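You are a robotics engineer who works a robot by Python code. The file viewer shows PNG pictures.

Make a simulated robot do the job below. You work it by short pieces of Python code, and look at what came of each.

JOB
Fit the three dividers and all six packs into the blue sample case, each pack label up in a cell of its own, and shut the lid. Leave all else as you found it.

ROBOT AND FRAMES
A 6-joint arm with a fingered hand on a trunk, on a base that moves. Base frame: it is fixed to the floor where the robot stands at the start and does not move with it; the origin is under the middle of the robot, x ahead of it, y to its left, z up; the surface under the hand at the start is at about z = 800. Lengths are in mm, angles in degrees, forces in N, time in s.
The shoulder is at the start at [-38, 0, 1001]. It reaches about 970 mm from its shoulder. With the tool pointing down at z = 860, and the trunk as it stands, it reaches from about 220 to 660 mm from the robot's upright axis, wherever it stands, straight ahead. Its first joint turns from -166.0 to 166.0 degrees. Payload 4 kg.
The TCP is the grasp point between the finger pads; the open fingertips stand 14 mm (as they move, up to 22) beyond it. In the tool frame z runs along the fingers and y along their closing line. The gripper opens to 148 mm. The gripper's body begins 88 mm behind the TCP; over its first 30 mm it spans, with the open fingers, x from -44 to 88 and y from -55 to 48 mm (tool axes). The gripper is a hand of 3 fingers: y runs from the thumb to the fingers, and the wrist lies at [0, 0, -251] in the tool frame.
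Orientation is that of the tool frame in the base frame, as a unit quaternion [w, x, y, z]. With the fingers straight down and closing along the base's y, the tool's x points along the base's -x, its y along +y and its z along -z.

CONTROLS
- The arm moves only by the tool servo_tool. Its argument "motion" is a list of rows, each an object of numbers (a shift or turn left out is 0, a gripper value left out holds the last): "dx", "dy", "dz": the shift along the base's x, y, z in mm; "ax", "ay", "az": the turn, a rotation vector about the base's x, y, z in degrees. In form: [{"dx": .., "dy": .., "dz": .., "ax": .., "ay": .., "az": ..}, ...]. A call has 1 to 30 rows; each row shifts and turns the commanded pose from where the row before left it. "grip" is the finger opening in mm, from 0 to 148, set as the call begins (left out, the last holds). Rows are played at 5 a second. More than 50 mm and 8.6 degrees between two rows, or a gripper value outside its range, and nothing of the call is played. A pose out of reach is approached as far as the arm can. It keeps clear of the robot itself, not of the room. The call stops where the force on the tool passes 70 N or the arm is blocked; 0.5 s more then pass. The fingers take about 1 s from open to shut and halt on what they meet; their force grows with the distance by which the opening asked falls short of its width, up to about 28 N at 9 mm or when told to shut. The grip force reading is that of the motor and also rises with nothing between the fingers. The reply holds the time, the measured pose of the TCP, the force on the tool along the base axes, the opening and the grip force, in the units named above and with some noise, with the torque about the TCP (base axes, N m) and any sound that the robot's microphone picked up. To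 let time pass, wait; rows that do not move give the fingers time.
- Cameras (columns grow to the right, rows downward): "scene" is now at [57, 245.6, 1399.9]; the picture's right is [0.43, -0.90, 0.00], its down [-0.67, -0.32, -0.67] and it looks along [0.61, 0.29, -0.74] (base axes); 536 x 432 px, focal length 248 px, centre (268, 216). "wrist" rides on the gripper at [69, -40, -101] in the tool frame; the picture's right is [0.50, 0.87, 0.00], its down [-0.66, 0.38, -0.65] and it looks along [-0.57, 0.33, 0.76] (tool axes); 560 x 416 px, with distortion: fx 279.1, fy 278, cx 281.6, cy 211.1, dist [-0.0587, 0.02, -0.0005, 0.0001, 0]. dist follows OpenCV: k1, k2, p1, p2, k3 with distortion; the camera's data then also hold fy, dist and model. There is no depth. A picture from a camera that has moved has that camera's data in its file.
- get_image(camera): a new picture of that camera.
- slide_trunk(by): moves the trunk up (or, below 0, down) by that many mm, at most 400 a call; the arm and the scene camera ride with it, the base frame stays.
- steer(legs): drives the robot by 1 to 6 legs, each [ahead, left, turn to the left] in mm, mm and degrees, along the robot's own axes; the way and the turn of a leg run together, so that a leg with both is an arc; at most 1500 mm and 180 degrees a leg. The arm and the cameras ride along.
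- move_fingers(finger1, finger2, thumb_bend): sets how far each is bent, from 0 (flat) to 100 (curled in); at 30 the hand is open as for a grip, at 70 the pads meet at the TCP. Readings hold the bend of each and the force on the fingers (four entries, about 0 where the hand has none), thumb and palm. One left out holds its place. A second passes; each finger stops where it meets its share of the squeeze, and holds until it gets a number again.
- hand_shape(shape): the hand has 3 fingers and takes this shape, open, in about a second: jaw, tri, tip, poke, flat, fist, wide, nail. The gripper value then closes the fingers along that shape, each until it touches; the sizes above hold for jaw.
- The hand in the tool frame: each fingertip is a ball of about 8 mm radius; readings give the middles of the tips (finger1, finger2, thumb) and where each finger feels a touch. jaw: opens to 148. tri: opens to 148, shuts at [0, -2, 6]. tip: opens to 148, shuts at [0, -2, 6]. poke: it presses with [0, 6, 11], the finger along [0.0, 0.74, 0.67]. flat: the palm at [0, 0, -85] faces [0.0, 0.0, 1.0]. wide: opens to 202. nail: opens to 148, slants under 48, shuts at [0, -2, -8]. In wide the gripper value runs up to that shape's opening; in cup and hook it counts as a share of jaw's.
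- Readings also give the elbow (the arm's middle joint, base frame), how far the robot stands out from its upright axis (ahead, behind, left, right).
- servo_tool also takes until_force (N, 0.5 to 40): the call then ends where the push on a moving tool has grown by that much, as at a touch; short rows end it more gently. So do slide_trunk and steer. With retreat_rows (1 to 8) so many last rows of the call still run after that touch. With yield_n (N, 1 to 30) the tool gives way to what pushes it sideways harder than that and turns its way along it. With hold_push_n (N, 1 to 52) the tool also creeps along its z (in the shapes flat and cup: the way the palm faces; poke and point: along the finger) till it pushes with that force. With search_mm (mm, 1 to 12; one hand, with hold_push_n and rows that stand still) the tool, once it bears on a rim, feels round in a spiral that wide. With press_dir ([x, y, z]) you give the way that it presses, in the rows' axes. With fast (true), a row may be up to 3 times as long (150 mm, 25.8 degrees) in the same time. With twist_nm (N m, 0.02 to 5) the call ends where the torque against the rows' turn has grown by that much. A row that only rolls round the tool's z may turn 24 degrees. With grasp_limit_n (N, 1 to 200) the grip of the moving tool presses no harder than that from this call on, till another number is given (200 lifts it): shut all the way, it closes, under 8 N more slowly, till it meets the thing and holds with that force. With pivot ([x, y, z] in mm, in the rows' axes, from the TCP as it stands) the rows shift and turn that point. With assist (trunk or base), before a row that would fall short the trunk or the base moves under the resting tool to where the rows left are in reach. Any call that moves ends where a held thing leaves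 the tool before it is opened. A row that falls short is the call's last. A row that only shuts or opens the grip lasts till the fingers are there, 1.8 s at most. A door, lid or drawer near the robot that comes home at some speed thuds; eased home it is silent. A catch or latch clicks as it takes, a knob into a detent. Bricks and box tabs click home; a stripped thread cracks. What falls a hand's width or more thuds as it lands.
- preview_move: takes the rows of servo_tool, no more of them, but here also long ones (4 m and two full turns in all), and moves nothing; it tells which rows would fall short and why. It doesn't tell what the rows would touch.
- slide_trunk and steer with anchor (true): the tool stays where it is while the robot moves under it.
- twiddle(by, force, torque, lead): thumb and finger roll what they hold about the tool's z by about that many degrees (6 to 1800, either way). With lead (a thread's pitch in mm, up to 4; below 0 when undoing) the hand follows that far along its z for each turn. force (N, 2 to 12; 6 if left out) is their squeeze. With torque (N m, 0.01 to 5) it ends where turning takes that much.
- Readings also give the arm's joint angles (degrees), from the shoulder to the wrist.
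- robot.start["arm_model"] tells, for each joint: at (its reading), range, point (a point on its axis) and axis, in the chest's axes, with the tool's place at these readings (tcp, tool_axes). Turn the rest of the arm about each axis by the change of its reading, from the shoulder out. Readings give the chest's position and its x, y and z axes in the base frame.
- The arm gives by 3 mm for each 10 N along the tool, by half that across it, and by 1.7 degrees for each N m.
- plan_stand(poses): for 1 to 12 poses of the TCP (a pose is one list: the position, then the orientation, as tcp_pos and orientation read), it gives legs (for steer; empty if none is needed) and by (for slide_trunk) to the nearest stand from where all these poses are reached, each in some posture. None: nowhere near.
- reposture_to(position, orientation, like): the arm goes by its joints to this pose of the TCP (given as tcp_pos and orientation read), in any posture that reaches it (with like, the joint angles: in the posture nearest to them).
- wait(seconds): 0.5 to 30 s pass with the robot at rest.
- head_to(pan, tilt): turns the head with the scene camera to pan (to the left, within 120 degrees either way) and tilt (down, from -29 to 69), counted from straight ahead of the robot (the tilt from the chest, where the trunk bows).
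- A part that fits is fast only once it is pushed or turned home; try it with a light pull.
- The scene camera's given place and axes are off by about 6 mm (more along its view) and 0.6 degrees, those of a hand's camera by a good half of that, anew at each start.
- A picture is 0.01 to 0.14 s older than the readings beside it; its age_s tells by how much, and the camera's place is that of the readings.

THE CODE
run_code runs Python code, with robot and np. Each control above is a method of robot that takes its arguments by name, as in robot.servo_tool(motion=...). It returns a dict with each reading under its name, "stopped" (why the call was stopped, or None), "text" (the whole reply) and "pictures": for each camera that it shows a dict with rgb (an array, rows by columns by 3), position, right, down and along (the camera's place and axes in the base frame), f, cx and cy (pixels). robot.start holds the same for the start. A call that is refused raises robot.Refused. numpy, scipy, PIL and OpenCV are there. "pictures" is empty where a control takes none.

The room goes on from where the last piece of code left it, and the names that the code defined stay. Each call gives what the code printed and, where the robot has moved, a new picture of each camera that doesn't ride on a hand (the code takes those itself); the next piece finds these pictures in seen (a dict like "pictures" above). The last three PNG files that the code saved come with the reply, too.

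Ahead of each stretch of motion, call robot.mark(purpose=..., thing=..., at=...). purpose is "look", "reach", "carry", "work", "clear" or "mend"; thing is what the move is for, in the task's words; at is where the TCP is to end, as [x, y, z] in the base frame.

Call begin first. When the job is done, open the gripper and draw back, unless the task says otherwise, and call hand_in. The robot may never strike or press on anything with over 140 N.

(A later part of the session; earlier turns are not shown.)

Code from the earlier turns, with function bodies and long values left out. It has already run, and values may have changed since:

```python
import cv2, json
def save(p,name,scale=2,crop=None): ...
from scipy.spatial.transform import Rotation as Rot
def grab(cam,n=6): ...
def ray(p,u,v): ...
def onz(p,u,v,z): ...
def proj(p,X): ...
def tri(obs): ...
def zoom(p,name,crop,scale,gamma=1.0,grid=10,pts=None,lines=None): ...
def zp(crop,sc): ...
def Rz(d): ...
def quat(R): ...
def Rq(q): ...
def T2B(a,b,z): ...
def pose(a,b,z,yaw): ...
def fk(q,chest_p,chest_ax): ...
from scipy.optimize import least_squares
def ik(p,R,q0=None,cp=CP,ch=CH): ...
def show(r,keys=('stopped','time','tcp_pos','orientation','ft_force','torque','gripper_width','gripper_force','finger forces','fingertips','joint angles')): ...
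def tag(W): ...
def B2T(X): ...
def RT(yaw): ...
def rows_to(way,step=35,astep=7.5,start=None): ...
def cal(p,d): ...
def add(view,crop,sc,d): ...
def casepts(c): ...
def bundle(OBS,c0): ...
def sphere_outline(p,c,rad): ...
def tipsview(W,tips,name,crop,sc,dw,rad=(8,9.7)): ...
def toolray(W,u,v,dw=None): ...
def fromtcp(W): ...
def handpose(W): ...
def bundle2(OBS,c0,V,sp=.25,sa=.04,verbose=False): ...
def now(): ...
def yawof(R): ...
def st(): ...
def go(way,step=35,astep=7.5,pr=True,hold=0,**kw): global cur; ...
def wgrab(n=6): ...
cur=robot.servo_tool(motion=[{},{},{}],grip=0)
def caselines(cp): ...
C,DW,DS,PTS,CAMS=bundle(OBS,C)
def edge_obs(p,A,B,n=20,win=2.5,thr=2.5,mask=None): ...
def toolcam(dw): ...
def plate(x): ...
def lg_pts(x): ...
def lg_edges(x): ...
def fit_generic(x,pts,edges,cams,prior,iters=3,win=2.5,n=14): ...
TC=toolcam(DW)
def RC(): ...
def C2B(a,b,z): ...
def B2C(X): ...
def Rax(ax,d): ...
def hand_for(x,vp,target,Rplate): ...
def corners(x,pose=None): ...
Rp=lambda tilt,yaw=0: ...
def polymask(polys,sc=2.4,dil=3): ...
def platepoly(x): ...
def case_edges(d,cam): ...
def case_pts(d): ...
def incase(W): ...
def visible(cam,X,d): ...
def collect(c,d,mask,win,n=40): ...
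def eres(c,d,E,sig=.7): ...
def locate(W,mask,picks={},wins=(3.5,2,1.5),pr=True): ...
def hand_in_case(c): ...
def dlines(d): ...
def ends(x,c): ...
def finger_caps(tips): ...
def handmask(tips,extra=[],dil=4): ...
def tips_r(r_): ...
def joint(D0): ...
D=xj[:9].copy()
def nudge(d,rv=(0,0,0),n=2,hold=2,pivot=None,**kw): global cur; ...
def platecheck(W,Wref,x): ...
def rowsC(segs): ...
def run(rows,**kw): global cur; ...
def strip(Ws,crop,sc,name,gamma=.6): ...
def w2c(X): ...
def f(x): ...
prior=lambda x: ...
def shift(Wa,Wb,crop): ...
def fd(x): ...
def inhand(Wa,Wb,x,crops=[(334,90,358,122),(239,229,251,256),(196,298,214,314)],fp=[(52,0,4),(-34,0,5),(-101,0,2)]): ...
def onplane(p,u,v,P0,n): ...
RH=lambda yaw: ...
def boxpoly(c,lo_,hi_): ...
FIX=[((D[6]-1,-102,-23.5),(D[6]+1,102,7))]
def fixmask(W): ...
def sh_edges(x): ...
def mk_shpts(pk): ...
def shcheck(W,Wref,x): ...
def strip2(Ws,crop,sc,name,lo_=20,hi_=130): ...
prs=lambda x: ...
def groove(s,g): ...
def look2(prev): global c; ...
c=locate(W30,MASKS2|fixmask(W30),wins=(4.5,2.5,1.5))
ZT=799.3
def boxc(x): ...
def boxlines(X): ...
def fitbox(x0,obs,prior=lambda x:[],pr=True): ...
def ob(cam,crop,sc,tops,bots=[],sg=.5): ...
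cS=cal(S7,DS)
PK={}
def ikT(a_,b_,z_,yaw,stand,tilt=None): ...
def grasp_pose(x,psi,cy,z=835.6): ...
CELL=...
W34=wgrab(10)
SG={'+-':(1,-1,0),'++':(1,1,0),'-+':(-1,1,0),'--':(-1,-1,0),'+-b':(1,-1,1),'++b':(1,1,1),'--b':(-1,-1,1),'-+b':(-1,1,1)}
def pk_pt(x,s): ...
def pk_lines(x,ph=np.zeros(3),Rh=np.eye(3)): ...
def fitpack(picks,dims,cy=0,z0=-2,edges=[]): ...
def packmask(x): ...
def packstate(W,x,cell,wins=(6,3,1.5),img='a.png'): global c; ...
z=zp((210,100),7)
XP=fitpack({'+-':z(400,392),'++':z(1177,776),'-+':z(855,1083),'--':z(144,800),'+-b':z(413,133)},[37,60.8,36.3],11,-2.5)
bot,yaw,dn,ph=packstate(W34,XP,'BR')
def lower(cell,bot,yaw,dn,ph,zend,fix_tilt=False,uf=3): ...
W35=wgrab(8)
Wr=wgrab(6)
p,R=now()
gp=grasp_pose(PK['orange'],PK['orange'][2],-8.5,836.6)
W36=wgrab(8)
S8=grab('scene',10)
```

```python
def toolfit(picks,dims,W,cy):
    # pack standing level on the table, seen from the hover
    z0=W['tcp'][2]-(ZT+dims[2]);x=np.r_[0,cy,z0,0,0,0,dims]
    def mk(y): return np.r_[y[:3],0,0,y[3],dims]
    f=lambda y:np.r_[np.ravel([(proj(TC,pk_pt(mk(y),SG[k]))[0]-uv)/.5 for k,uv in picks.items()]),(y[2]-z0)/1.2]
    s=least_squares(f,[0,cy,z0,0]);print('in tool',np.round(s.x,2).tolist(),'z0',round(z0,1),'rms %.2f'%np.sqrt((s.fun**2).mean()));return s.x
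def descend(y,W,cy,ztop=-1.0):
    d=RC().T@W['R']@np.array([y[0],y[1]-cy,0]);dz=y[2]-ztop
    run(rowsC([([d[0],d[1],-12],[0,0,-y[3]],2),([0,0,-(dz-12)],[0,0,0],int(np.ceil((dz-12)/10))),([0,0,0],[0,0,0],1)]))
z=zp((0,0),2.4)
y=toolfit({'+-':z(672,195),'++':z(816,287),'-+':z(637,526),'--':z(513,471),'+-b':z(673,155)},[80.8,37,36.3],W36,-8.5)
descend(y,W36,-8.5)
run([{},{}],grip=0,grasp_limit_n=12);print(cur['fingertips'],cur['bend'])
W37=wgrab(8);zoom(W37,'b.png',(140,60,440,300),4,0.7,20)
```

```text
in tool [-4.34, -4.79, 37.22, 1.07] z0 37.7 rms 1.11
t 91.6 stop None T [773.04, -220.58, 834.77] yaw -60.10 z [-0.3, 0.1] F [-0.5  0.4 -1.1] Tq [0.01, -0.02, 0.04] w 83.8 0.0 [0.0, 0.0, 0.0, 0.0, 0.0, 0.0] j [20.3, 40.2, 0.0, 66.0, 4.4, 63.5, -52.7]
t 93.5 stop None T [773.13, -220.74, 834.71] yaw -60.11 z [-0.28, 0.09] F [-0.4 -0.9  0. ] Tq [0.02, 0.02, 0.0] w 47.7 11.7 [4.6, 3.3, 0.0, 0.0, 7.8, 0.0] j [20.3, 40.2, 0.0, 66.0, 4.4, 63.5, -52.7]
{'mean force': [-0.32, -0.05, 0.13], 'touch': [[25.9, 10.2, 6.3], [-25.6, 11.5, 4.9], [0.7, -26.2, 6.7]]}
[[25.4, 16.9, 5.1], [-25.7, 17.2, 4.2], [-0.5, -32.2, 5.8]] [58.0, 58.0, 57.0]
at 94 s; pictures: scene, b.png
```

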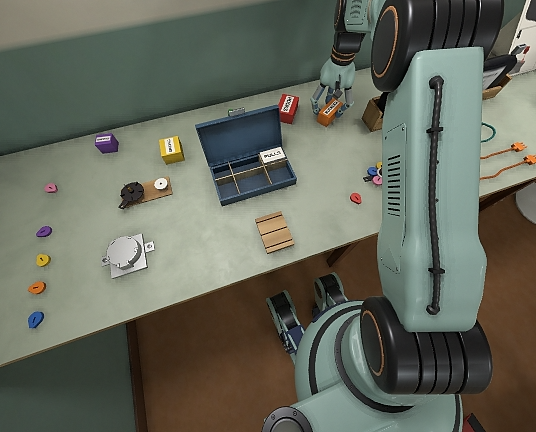

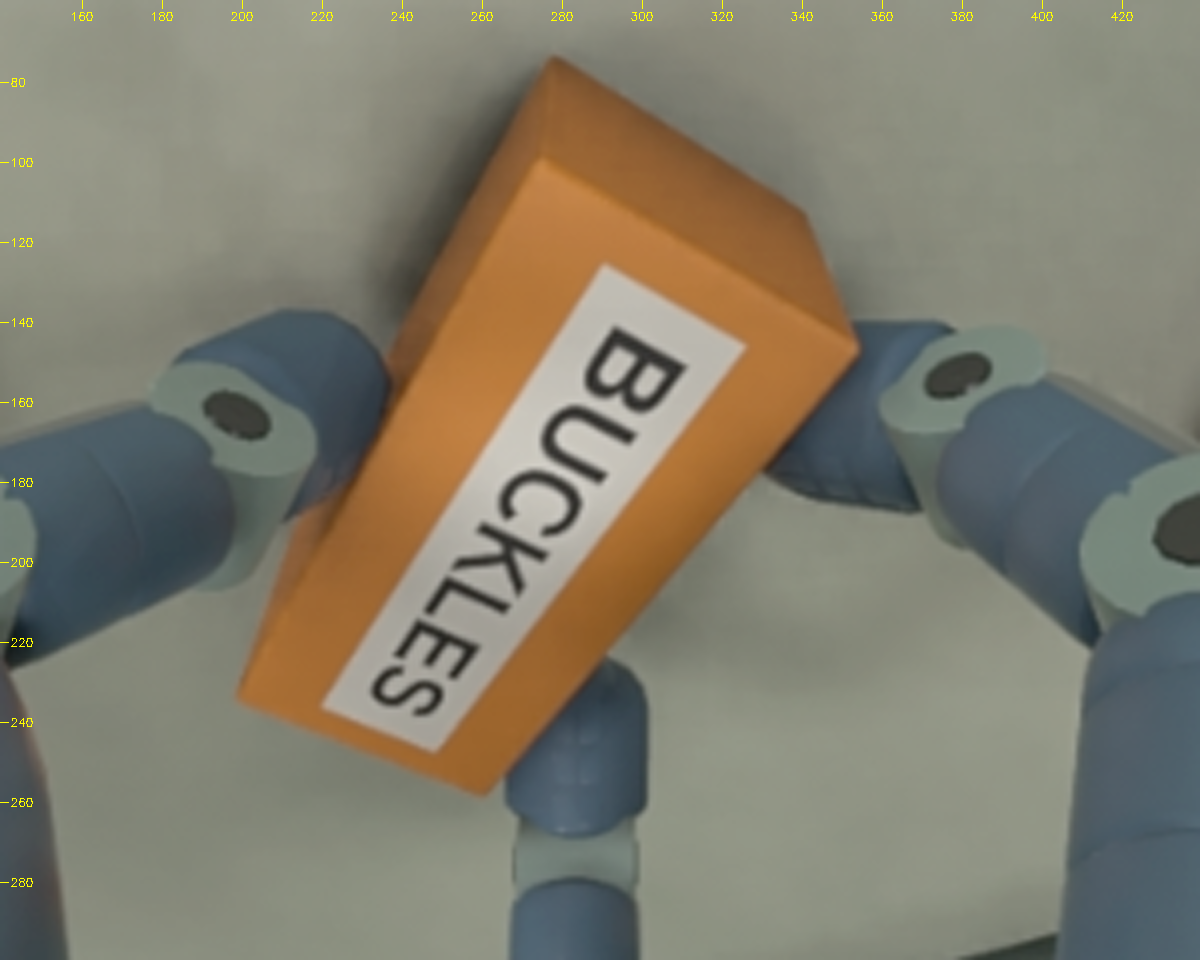

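```python
robot.mark(purpose='carry',thing='the orange pack',at=C2B(37,9,850).tolist())
p,R=now()
go([(p+[0,0,16],R,8),(p+T2B(-6,5,48),R,25),(T2B(715,-170,893),RT(-68),40),(T2B(655,-90,893),RT(-80),40),(C2B(24,-10,888),RH(-89),40),(C2B(37,9,878),RH(-90),12)],astep=8.3,hold=2)
W38=wgrab(10)
zoom(W38,'b.png',(180,60,380,280),5.5,0.8,10)
print(cur['fingertips'])
```

```text
t 97.3 stop None T [672.65, 88.03, 876.1] yaw -92.11 z [-0.03, -0.02] F [ 0.2  0.8 -0.8] Tq [-0.02, 0.01, 0.01] w 44.0 12.4 [6.7, 6.1, 0.0, 0.0, 13.1, 0.1] j [-11.7, 17.0, 0.0, 100.5, -2.9, 51.5, 14.4]
{'mean force': [-0.19, 0.39, -0.55], 'touch': [[19.3, 10.6, 4.8], [-19.9, 10.2, 3.6], [-0.1, -26.5, 6.5]]}
[[18.7, 15.8, 3.2], [-20.5, 16.1, 4.1], [-0.5, -32.2, 5.8]]
at 97 s; pictures: scene, b.png
```

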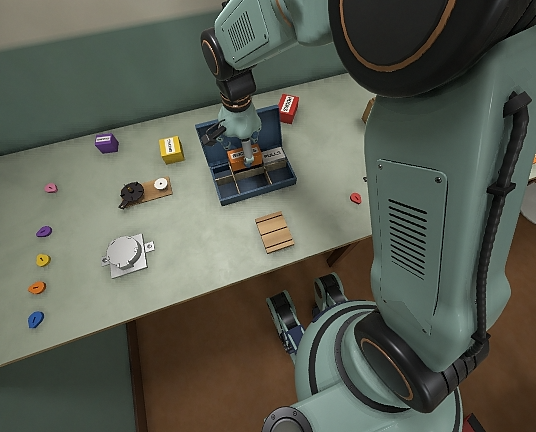

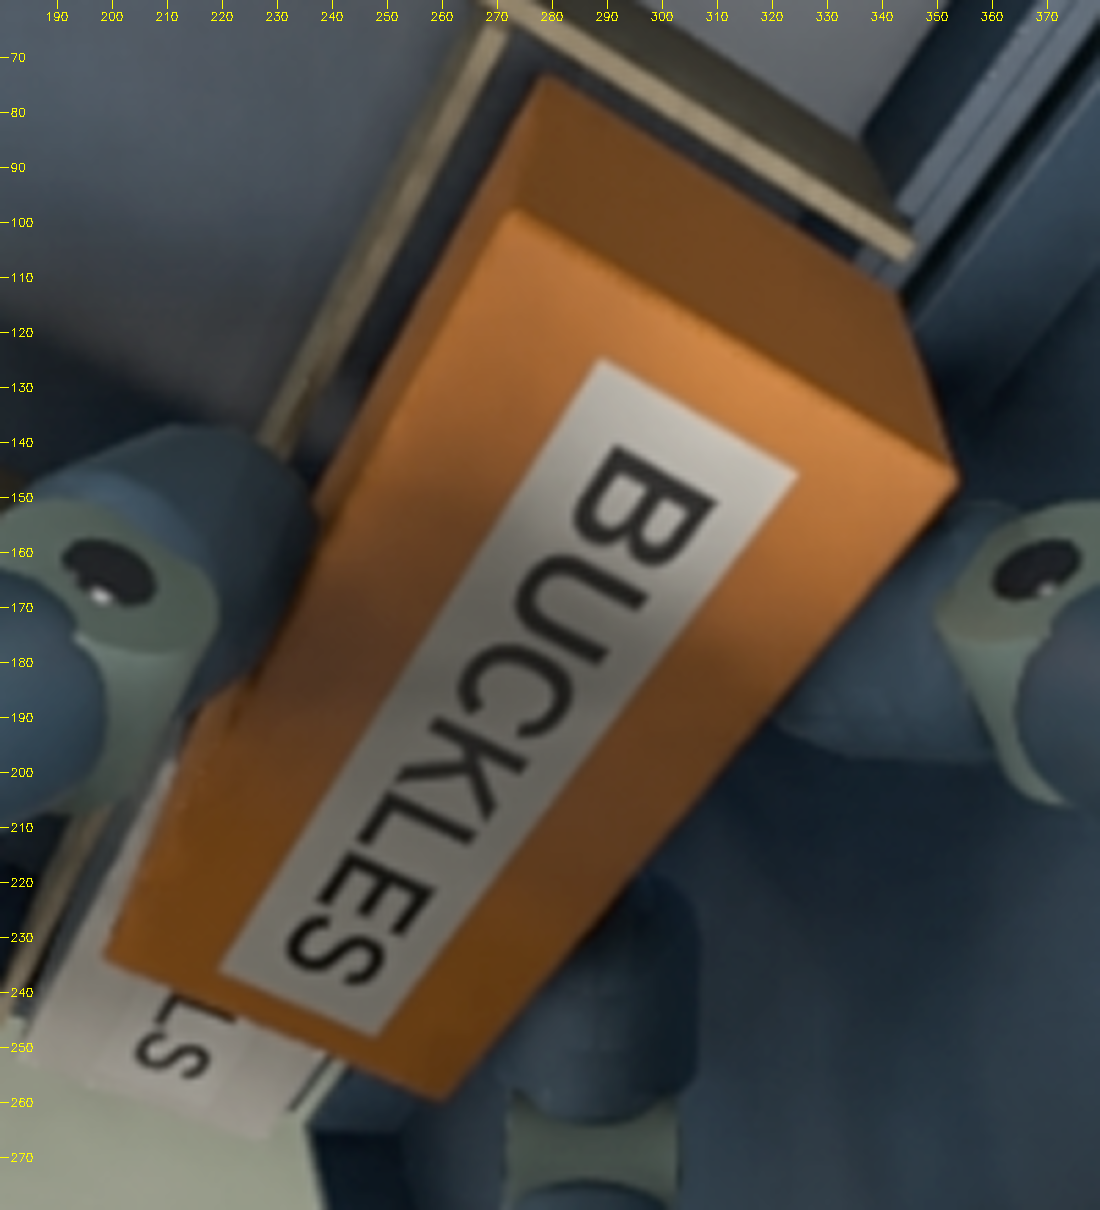

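```python
FIX.append(((10,-99,-23),(48,-36,13)))
z=zp((180,60),5.5)
XP=fitpack({'+-':z(511,207),'++':z(962,479),'-+':z(441,1104),'--':z(101,957),'+-b':z(546,70),'++b':z(897,290)},[80.8,37,36.3],-8,-2)
bot,yaw,dn,ph=packstate(W38,XP,'BM')
```

```text
pack [-0.22, -8.69, -2.69, -2.98, 0.52, -0.08, 80.88, 36.64, 36.53] sd [0.25, 0.15, 0.41, 0.26, 0.22, 0.13] rms 0.77
loc [-1.77, -0.67, -1.71, 0.04, -0.07, -0.09] n 79 rms 0.34 [(0, 15, 0.01), (1, 1, -0.02), (2, 14, 0.02), (3, 1, 0.25), (4, 15, -0.11), (6, 10, -0.09), (8, 8, 0.01), (9, 1, -0.12), (10, 8, 0.13)]
bottom centre [30.25, 10.26, 16.21] err [1.2, 1.26] yaw 0.00 down [2.83, 0.48] hand [37.1 10.2 50. ]
at 97 s; pictures: a.png
```

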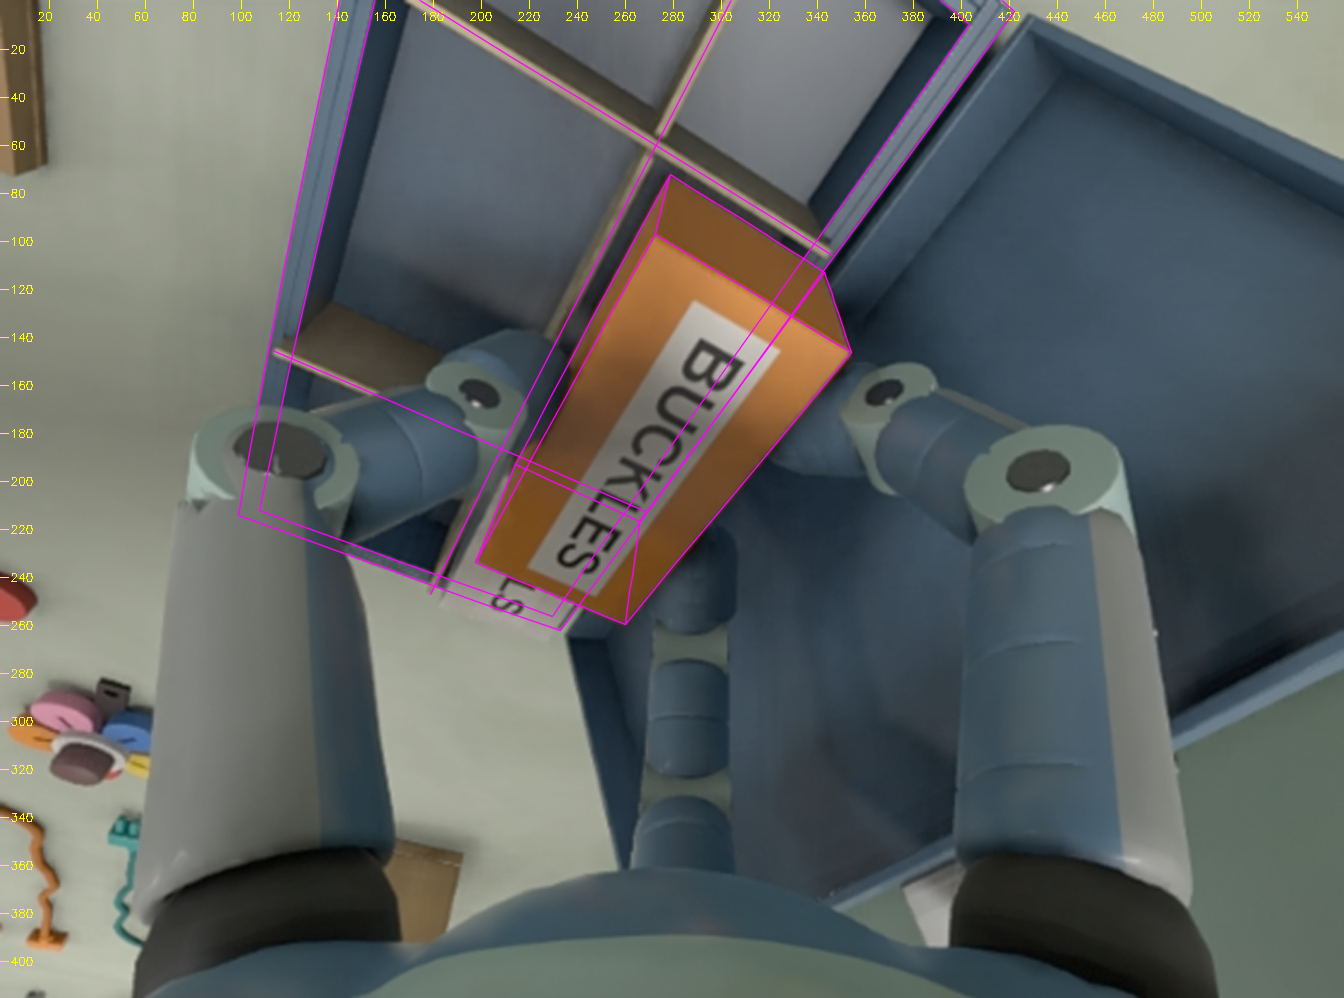

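```python
lower('BM',bot+[-.4,0,0],yaw,dn,ph,23.2)
W39=wgrab(8);_=packstate(W39,XP,'BM')
```

```text
t 99.3 stop None T [669.34, 85.53, 850.53] yaw -92.06 z [-0.0, -0.1] F [-0.2  0.6  0.1] Tq [-0.01, 0.04, 0.0] w 44.0 11.9 [6.7, 6.1, 0.0, 0.1, 13.0, 0.0] j [-11.3, 19.1, 0.0, 102.0, -3.0, 47.8, 14.1]
{'touch': [[19.7, 9.6, 3.7], [-19.6, 11.1, 3.9], [-0.4, -26.6, 6.3]]}
loc [0.56, -0.33, -0.61, 0.02, -0.04, -0.04] n 75 rms 0.23 [(0, 14, 0.12), (2, 13, 0.05), (4, 13, -0.2), (5, 3, 0.09), (6, 9, -0.13), (8, 8, 0.02), (9, 1, -0.19), (10, 8, 0.15)]
bottom centre [29.68, 7.9, -9.95] err [0.63, -1.1] yaw 0.03 down [2.92, 0.4] hand [36.5  7.9 23.8]
at 99 s; pictures: scene, a.png
```

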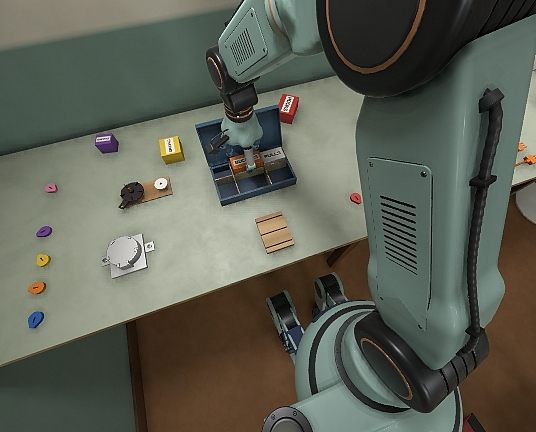

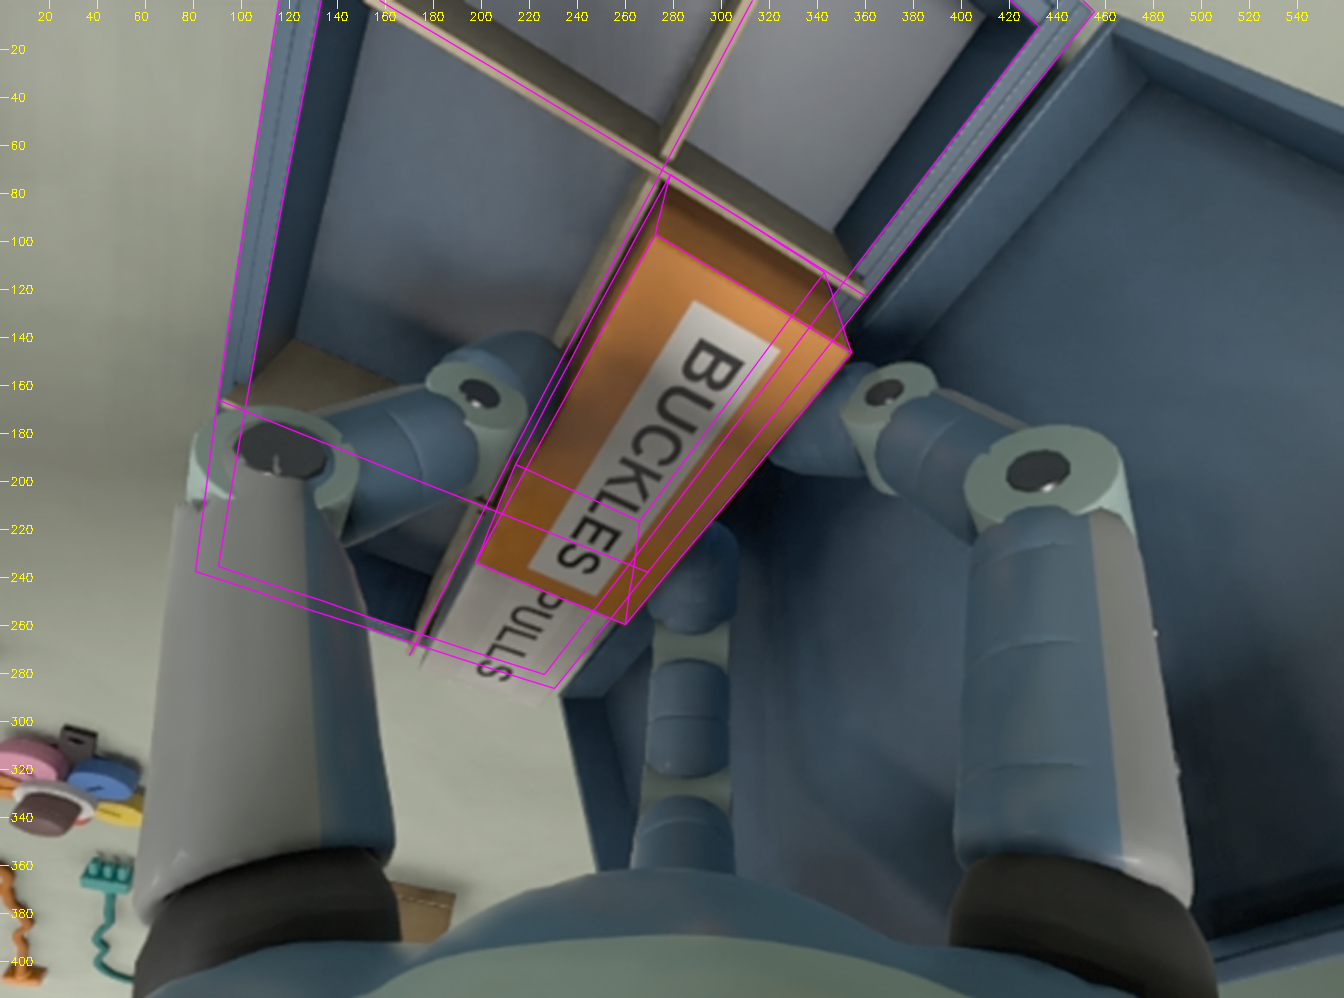

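```python
LA=np.radians(23.0);HINGE=np.array([56.5,0,0.5])
def lid_dist(X,la=None):
    la=LA if la is None else la
    u=np.array([np.sin(la),0,np.cos(la)]);n=np.array([np.cos(la),0,-np.sin(la)])
    d=X-HINGE;q=np.stack([d@u,d[...,1],d@n],-1)
    def bd(lo_,hi_): return np.linalg.norm(np.maximum(0,np.maximum(np.array(lo_)-q,q-np.array(hi_))),axis=-1)
    return np.min([bd([0,-105,13],[113,105,18]),bd([0,-105,0],[113,-102,18]),bd([0,102,0],[113,105,18]),bd([109,-105,0],[113,105,18]),bd([110,-20,0],[128,20,16])],0)
def hand_spheres(r_,pack=None):
    S=[]
    for A_,ra,B_,rb in finger_caps(tips_r(r_)):
        for s in np.linspace(0,1,4): S.append([*(A_+(B_-A_)*s),ra+(rb-ra)*s+1.5])
    S+=[[0,0,-110,52],[0,0,-150,48],[0,0,-200,45],[69,-40,-108,24],[50,-29,-112,18]]
    if pack is not None: S+=[[*pk_pt(pack,(a_,b_,c_)),1] for a_ in(-1,0,1) for b_ in(-1,0,1) for c_ in(0,1)]
    return np.array(S)
def clearance(way,r_,pack=None,start=None):
    p,R=now() if start is None else start;S=hand_spheres(r_,pack);out=[]
    for w in way:
        rv=Rot.from_matrix(w[1]@R.T).as_rotvec();m=1e9
        for s in np.linspace(0,1,15):
            Rs=Rot.from_rotvec(rv*s).as_matrix()@R;X=p+(w[0]-p)*s+S[:,:3]@Rs.T
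            X=(X-C2B(0,0,C[5]))@RC();m=min(m,(lid_dist(X)-S[:,3]).min())
        out.append(round(float(m),1));p,R=w[0],w[1]
    return out
FIX.append(((10,-32,-23),(48,50,13)))
robot.mark(purpose='clear',thing='the orange pack',at=C2B(20,0,885).tolist())
run([{},{}],grip=62)
p,R=now()
gp=grasp_pose(PK['red'],PK['red'][2]-90,8.8,836.6)
robot.mark(purpose='reach',thing='the red pack',at=gp[0].tolist())
way=[(p+T2B(-2,0,14),R,14),(p+T2B(-22,-20,38),R,28),(T2B(652,-90,893),RT(-98),42),(T2B(735,-135,895),RT(-112),42),(gp[0]+T2B(-12,-10,48),RT(-126),40),(gp[0]+[0,0,36],gp[1],15)]
cl=clearance(way,48);print(cl)
if min(cl[1:])>5 and cl[0]>2:
    go(way[:2],pr=False)
    go(way[2:],grip=82,hold=1)
    W40=wgrab(8)
    zoom(cal(W40,DW),'a.png',(0,0,560,416),2.4,0.7,20,lines=boxlines(boxc(PK['red'])))
    S8=grab('scene',10);zoom(S8,'b.png',(180,60,400,230),5.5,0.8,20);print(cur['fingertips'])
```

```text
t 100.5 stop None T [669.4, 85.55, 850.83] yaw -92.06 z [0.03, -0.09] F [ 0.8 -0.  -0.4] Tq [0.01, 0.0, 0.0] w 62.0 0.1 [0.0, 0.0, 0.0, 0.0, 0.1, 0.0] j [-11.3, 19.0, 0.0, 102.0, -3.0, 47.8, 14.1]
{'mean force': [0.14, 0.18, -0.08]}
[6.1, 13.4, 17.8, 15.8, 31.2, 26.5]
t 104.5 stop None T [822.72, -99.22, 871.75] yaw -128.51 z [0.06, -0.26] F [0.  0.1 0. ] Tq [0.0, 0.0, 0.01] w 81.5 0.1 [0.1, 0.0, 0.0, 0.0, 0.0, 0.0] j [8.1, 40.6, 0.0, 57.7, 1.3, 70.5, 29.1]
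[[41.5, 23.7, 6.0], [-43.1, 25.6, 6.1], [-0.1, -49.5, 6.2]]
at 105 s; pictures: scene, a.png, b.png
```

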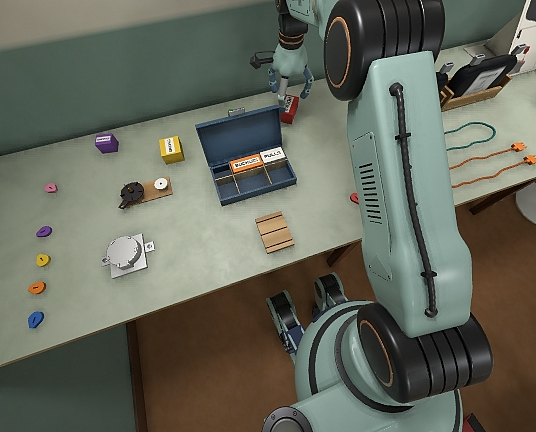

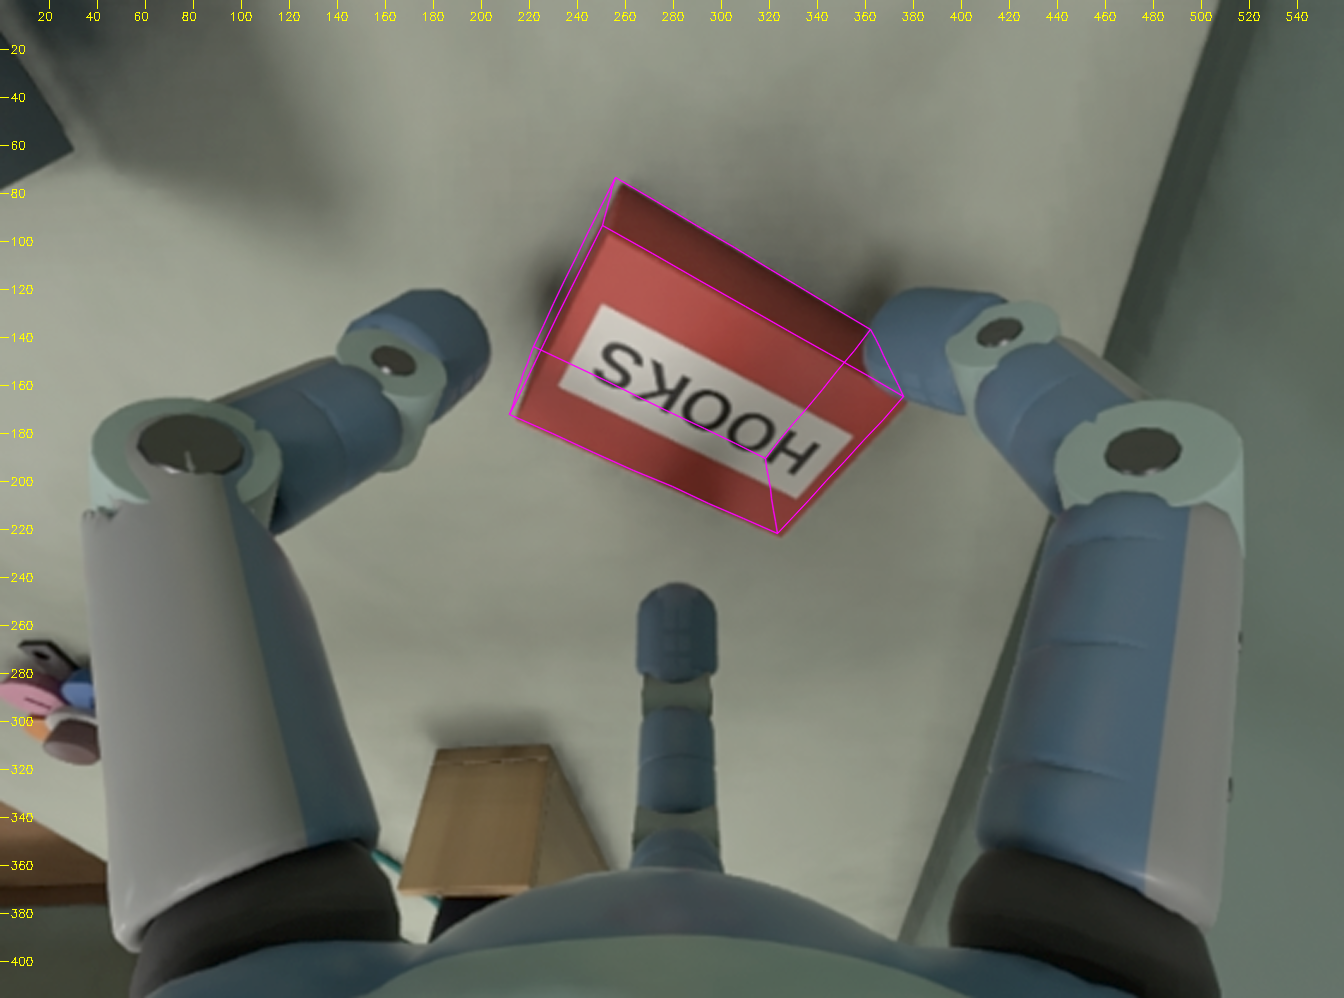

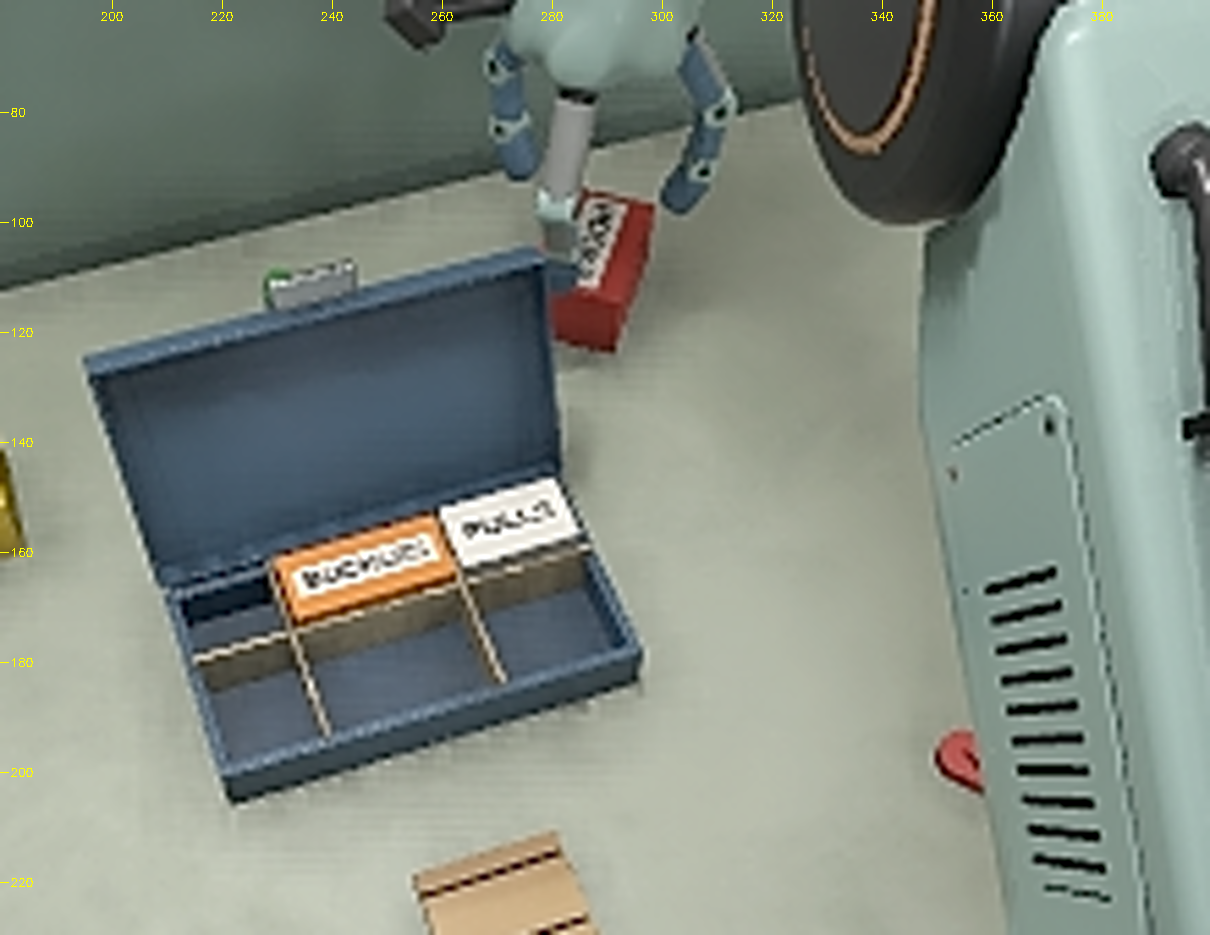

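```python
z=zp((0,0),2.4)
y=toolfit({'+-':z(607,234),'-+':z(780,537),'--':z(515,418),'+-b':z(620,184)},[52.6,80.8,36.3],W40,8.8)
descend(y,W40,8.8,0.3)
run([{},{}],grip=0,grasp_limit_n=12);print(cur['fingertips'],cur['bend'])
W41=wgrab(8);zoom(W41,'b.png',(140,60,440,300),4,0.7,20)
```

```text
in tool [-2.55, 10.37, 37.28, -0.23] z0 36.1 rms 0.59
t 105.9 stop None T [823.41, -103.06, 835.32] yaw -128.41 z [-0.02, -0.31] F [-0.5  0.3  0.5] Tq [-0.02, -0.02, 0.02] w 81.5 0.0 [0.1, 0.0, 0.0, 0.1, 0.0, 0.1] j [8.4, 42.6, 0.0, 60.1, 1.5, 66.1, 28.6]
t 107.3 stop None T [823.37, -102.92, 834.92] yaw -128.41 z [-0.01, -0.3] F [ 0.4  0.1 -0.6] Tq [0.03, 0.04, 0.01] w 57.8 11.4 [8.7, 8.3, 0.0, 0.1, 9.3, 0.1] j [8.4, 42.6, 0.0, 60.1, 1.5, 66.0, 28.6]
{'mean force': [-0.05, -0.29, 0.08], 'touch': [[26.6, 19.3, 5.8], [-26.4, 17.7, 5.5], [-0.3, -31.1, 6.4]]}
[[32.1, 19.0, 5.7], [-31.9, 17.3, 6.0], [-0.2, -36.0, 5.9]] [54.0, 55.0, 54.0]
at 107 s; pictures: scene, b.png
```

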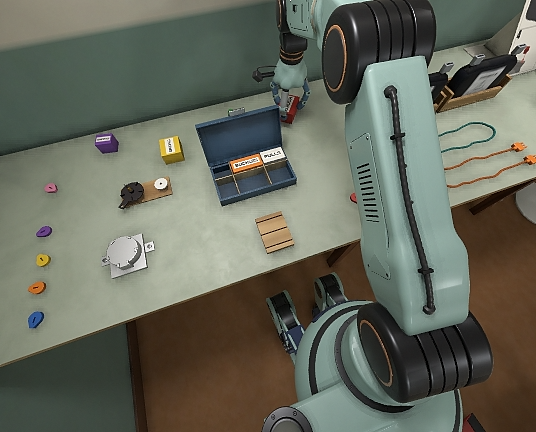

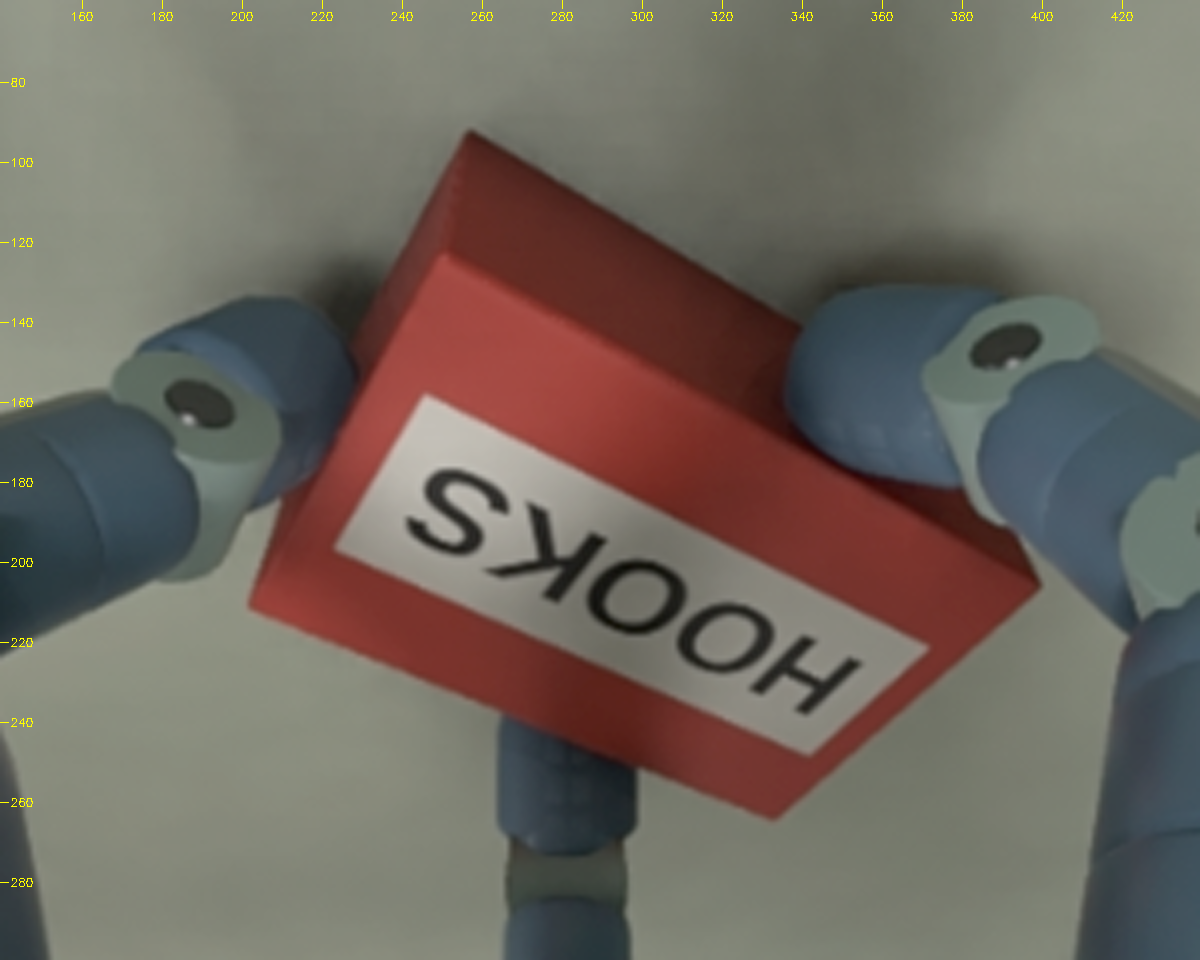

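```python
z=zp((140,60),4)
XP=fitpack({'+-':z(445,251),'++':z(1043,587),'-+':z(775,822),'--':z(247,607),'+-b':z(469,128)},[52.6,80.8,36.3],9,-1)
robot.mark(purpose='carry',thing='the red pack',at=C2B(-21,18,856).tolist())
p,R=now()
way=[(p+[0,0,16],R,8),(p+T2B(-6,-8,48),R,25),(T2B(745,-135,895),RT(-135),42),(T2B(640,-85,895),RT(-155),42),(C2B(-22,0,890),RH(-177),40),(C2B(-21.15,18.3,880),RH(-180),12)]
cl=clearance(way,36,XP);print(cl)
if min(cl)>8:
    go(way,astep=8.3,hold=2)
    W42=wgrab(10)
    zoom(W42,'b.png',(190,75,410,280),5.5,0.8,10)
    print(cur['fingertips'])
```

```text
pack [0.28, 10.45, -0.6, 0.37, -0.11, 1.19, 52.48, 80.84, 36.35] sd [0.26, 0.19, 0.39, 0.28, 0.31, 0.18] rms 0.29
[40.3, 36.2, 35.5, 36.6, 28.3, 53.4]
t 111.2 stop None T [611.67, 98.11, 881.99] yaw 178.17 z [0.22, 0.22] F [-0.2 -0.  -0.8] Tq [-0.03, 0.04, -0.02] w 57.1 11.9 [10.8, 10.4, 0.1, 0.1, 8.8, 0.0] j [-14.4, 9.4, 0.0, 112.2, -3.6, 47.1, 107.3]
{'mean force': [-0.04, 0.14, -0.91], 'touch': [[27.6, 18.8, 5.8], [-26.2, 18.4, 5.9], [0.4, -29.1, 4.5]]}
[[32.1, 19.0, 5.7], [-31.9, 17.3, 6.0], [-0.5, -35.0, 5.2]]
at 111 s; pictures: scene, b.png
```

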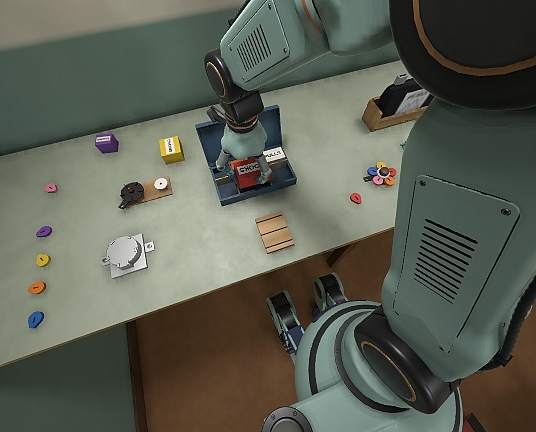

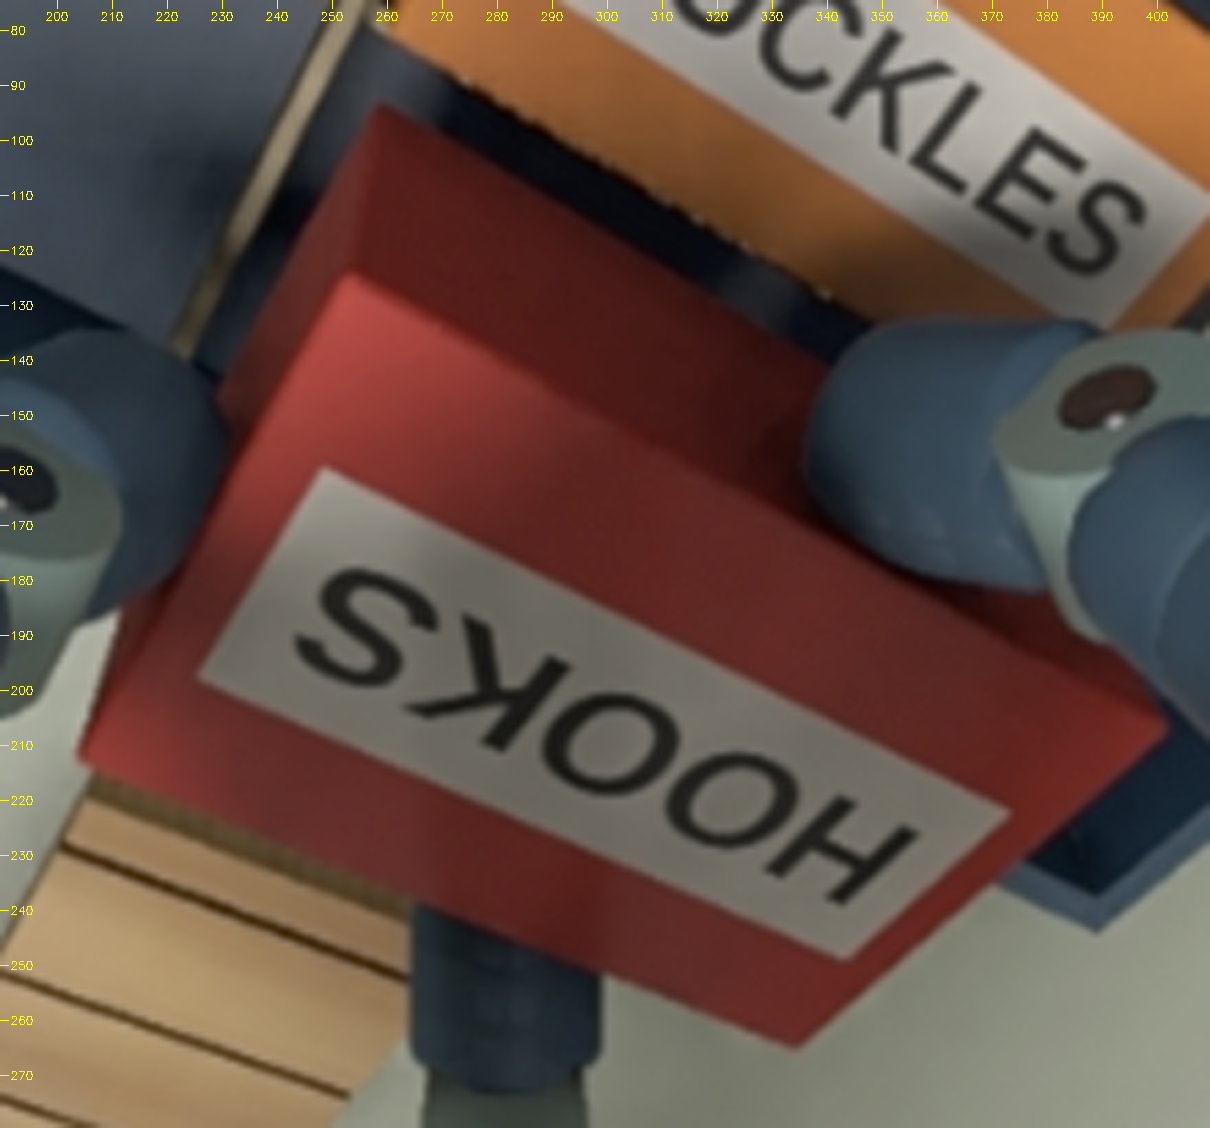

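```python
z=zp((190,75),5.5)
XP=fitpack({'+-':z(349,270),'++':z(1171,731),'-+':z(797,1051),'--':z(77,757),'+-b':z(380,98)},[52.6,80.8,36.3],9,-1)
bot,yaw,dn,ph=packstate(W42,XP,'FM')
```

```text
pack [0.37, 11.4, -0.84, 0.31, 0.25, 1.11, 52.56, 80.81, 36.32] sd [0.26, 0.19, 0.39, 0.28, 0.31, 0.18] rms 0.34
loc [0.83, 0.41, -0.05, 0.03, -0.32, -0.14] n 125 rms 0.33 [(0, 10, -0.05), (1, 6, -0.09), (2, 9, -0.2), (3, 3, -0.2), (4, 8, -0.07), (6, 24, 0.09), (7, 21, 0.03), (9, 20, 0.06), (11, 18, -0.07)]
bottom centre [-21.19, 6.53, 19.76] err [-0.04, -2.47] yaw -1.04 down [0.32, 0.84] hand [-21.8  17.4  55.3]
at 111 s; pictures: a.png
```

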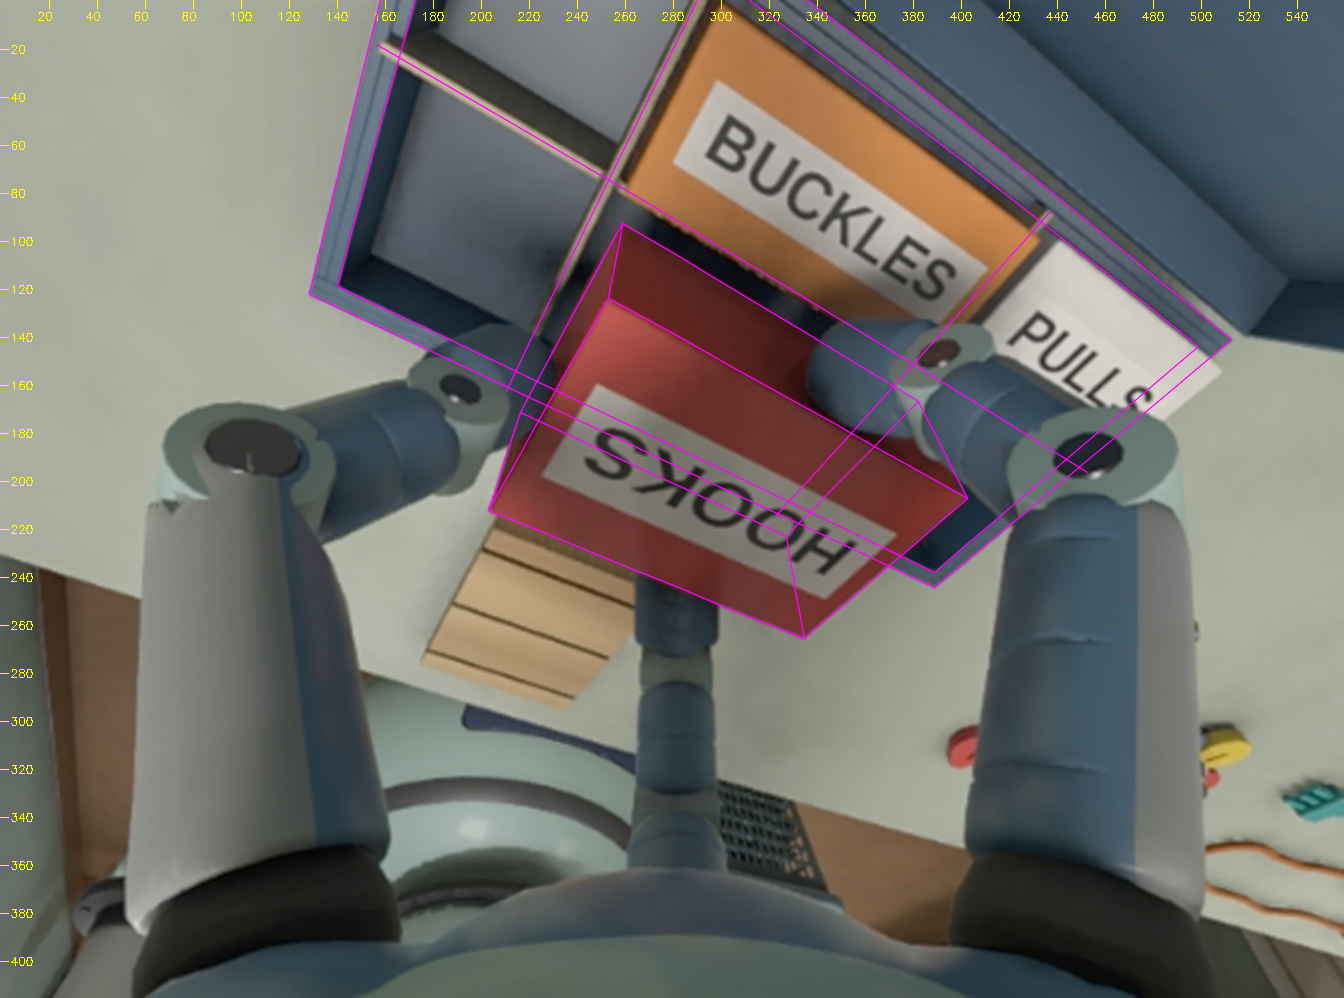

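```python
lower('FM',bot+[0,.3,0],yaw,dn,ph,28.8)
W43=wgrab(8);_=packstate(W43,XP,'FM')
```

```text
t 113.3 stop stopped in row 8: the force on the tool changed by as much as was asked; the commanded pose now lies on the row's line, as far along as the tool got T [611.26, 99.75, 858.47] yaw 178.87 z [0.13, -0.18] F [ 0.7  0.1 -1.8] Tq [0.01, 0.0, -0.03] w 57.4 12.0 [11.7, 10.8, 0.1, 0.0, 8.2, 0.1] j [-14.8, 11.8, 0.0, 113.3, -4.5, 44.0, 107.8]
{'touch': [[27.2, 18.8, 6.4], [-26.5, 18.4, 5.5], [-0.5, -29.6, 4.8]], 'stopped in row 8': "the force on the tool changed by as much as was asked; the commanded pose now lies on the row's line, as far along as the tool got"}
loc [-0.42, 0.16, -0.09, 0.02, -0.26, -0.19] n 129 rms 0.36 [(0, 10, 0.03), (1, 1, -0.46), (2, 11, -0.1), (4, 9, -0.12), (5, 4, 0.07), (6, 27, 0.01), (7, 22, 0.04), (9, 21, 0.08), (11, 18, -0.09)]
bottom centre [-21.99, 8.97, -3.79] err [-0.84, -0.03] yaw -0.27 down [0.23, 0.42] hand [-22.7  20.1  31.7]
at 113 s; pictures: scene, a.png
```

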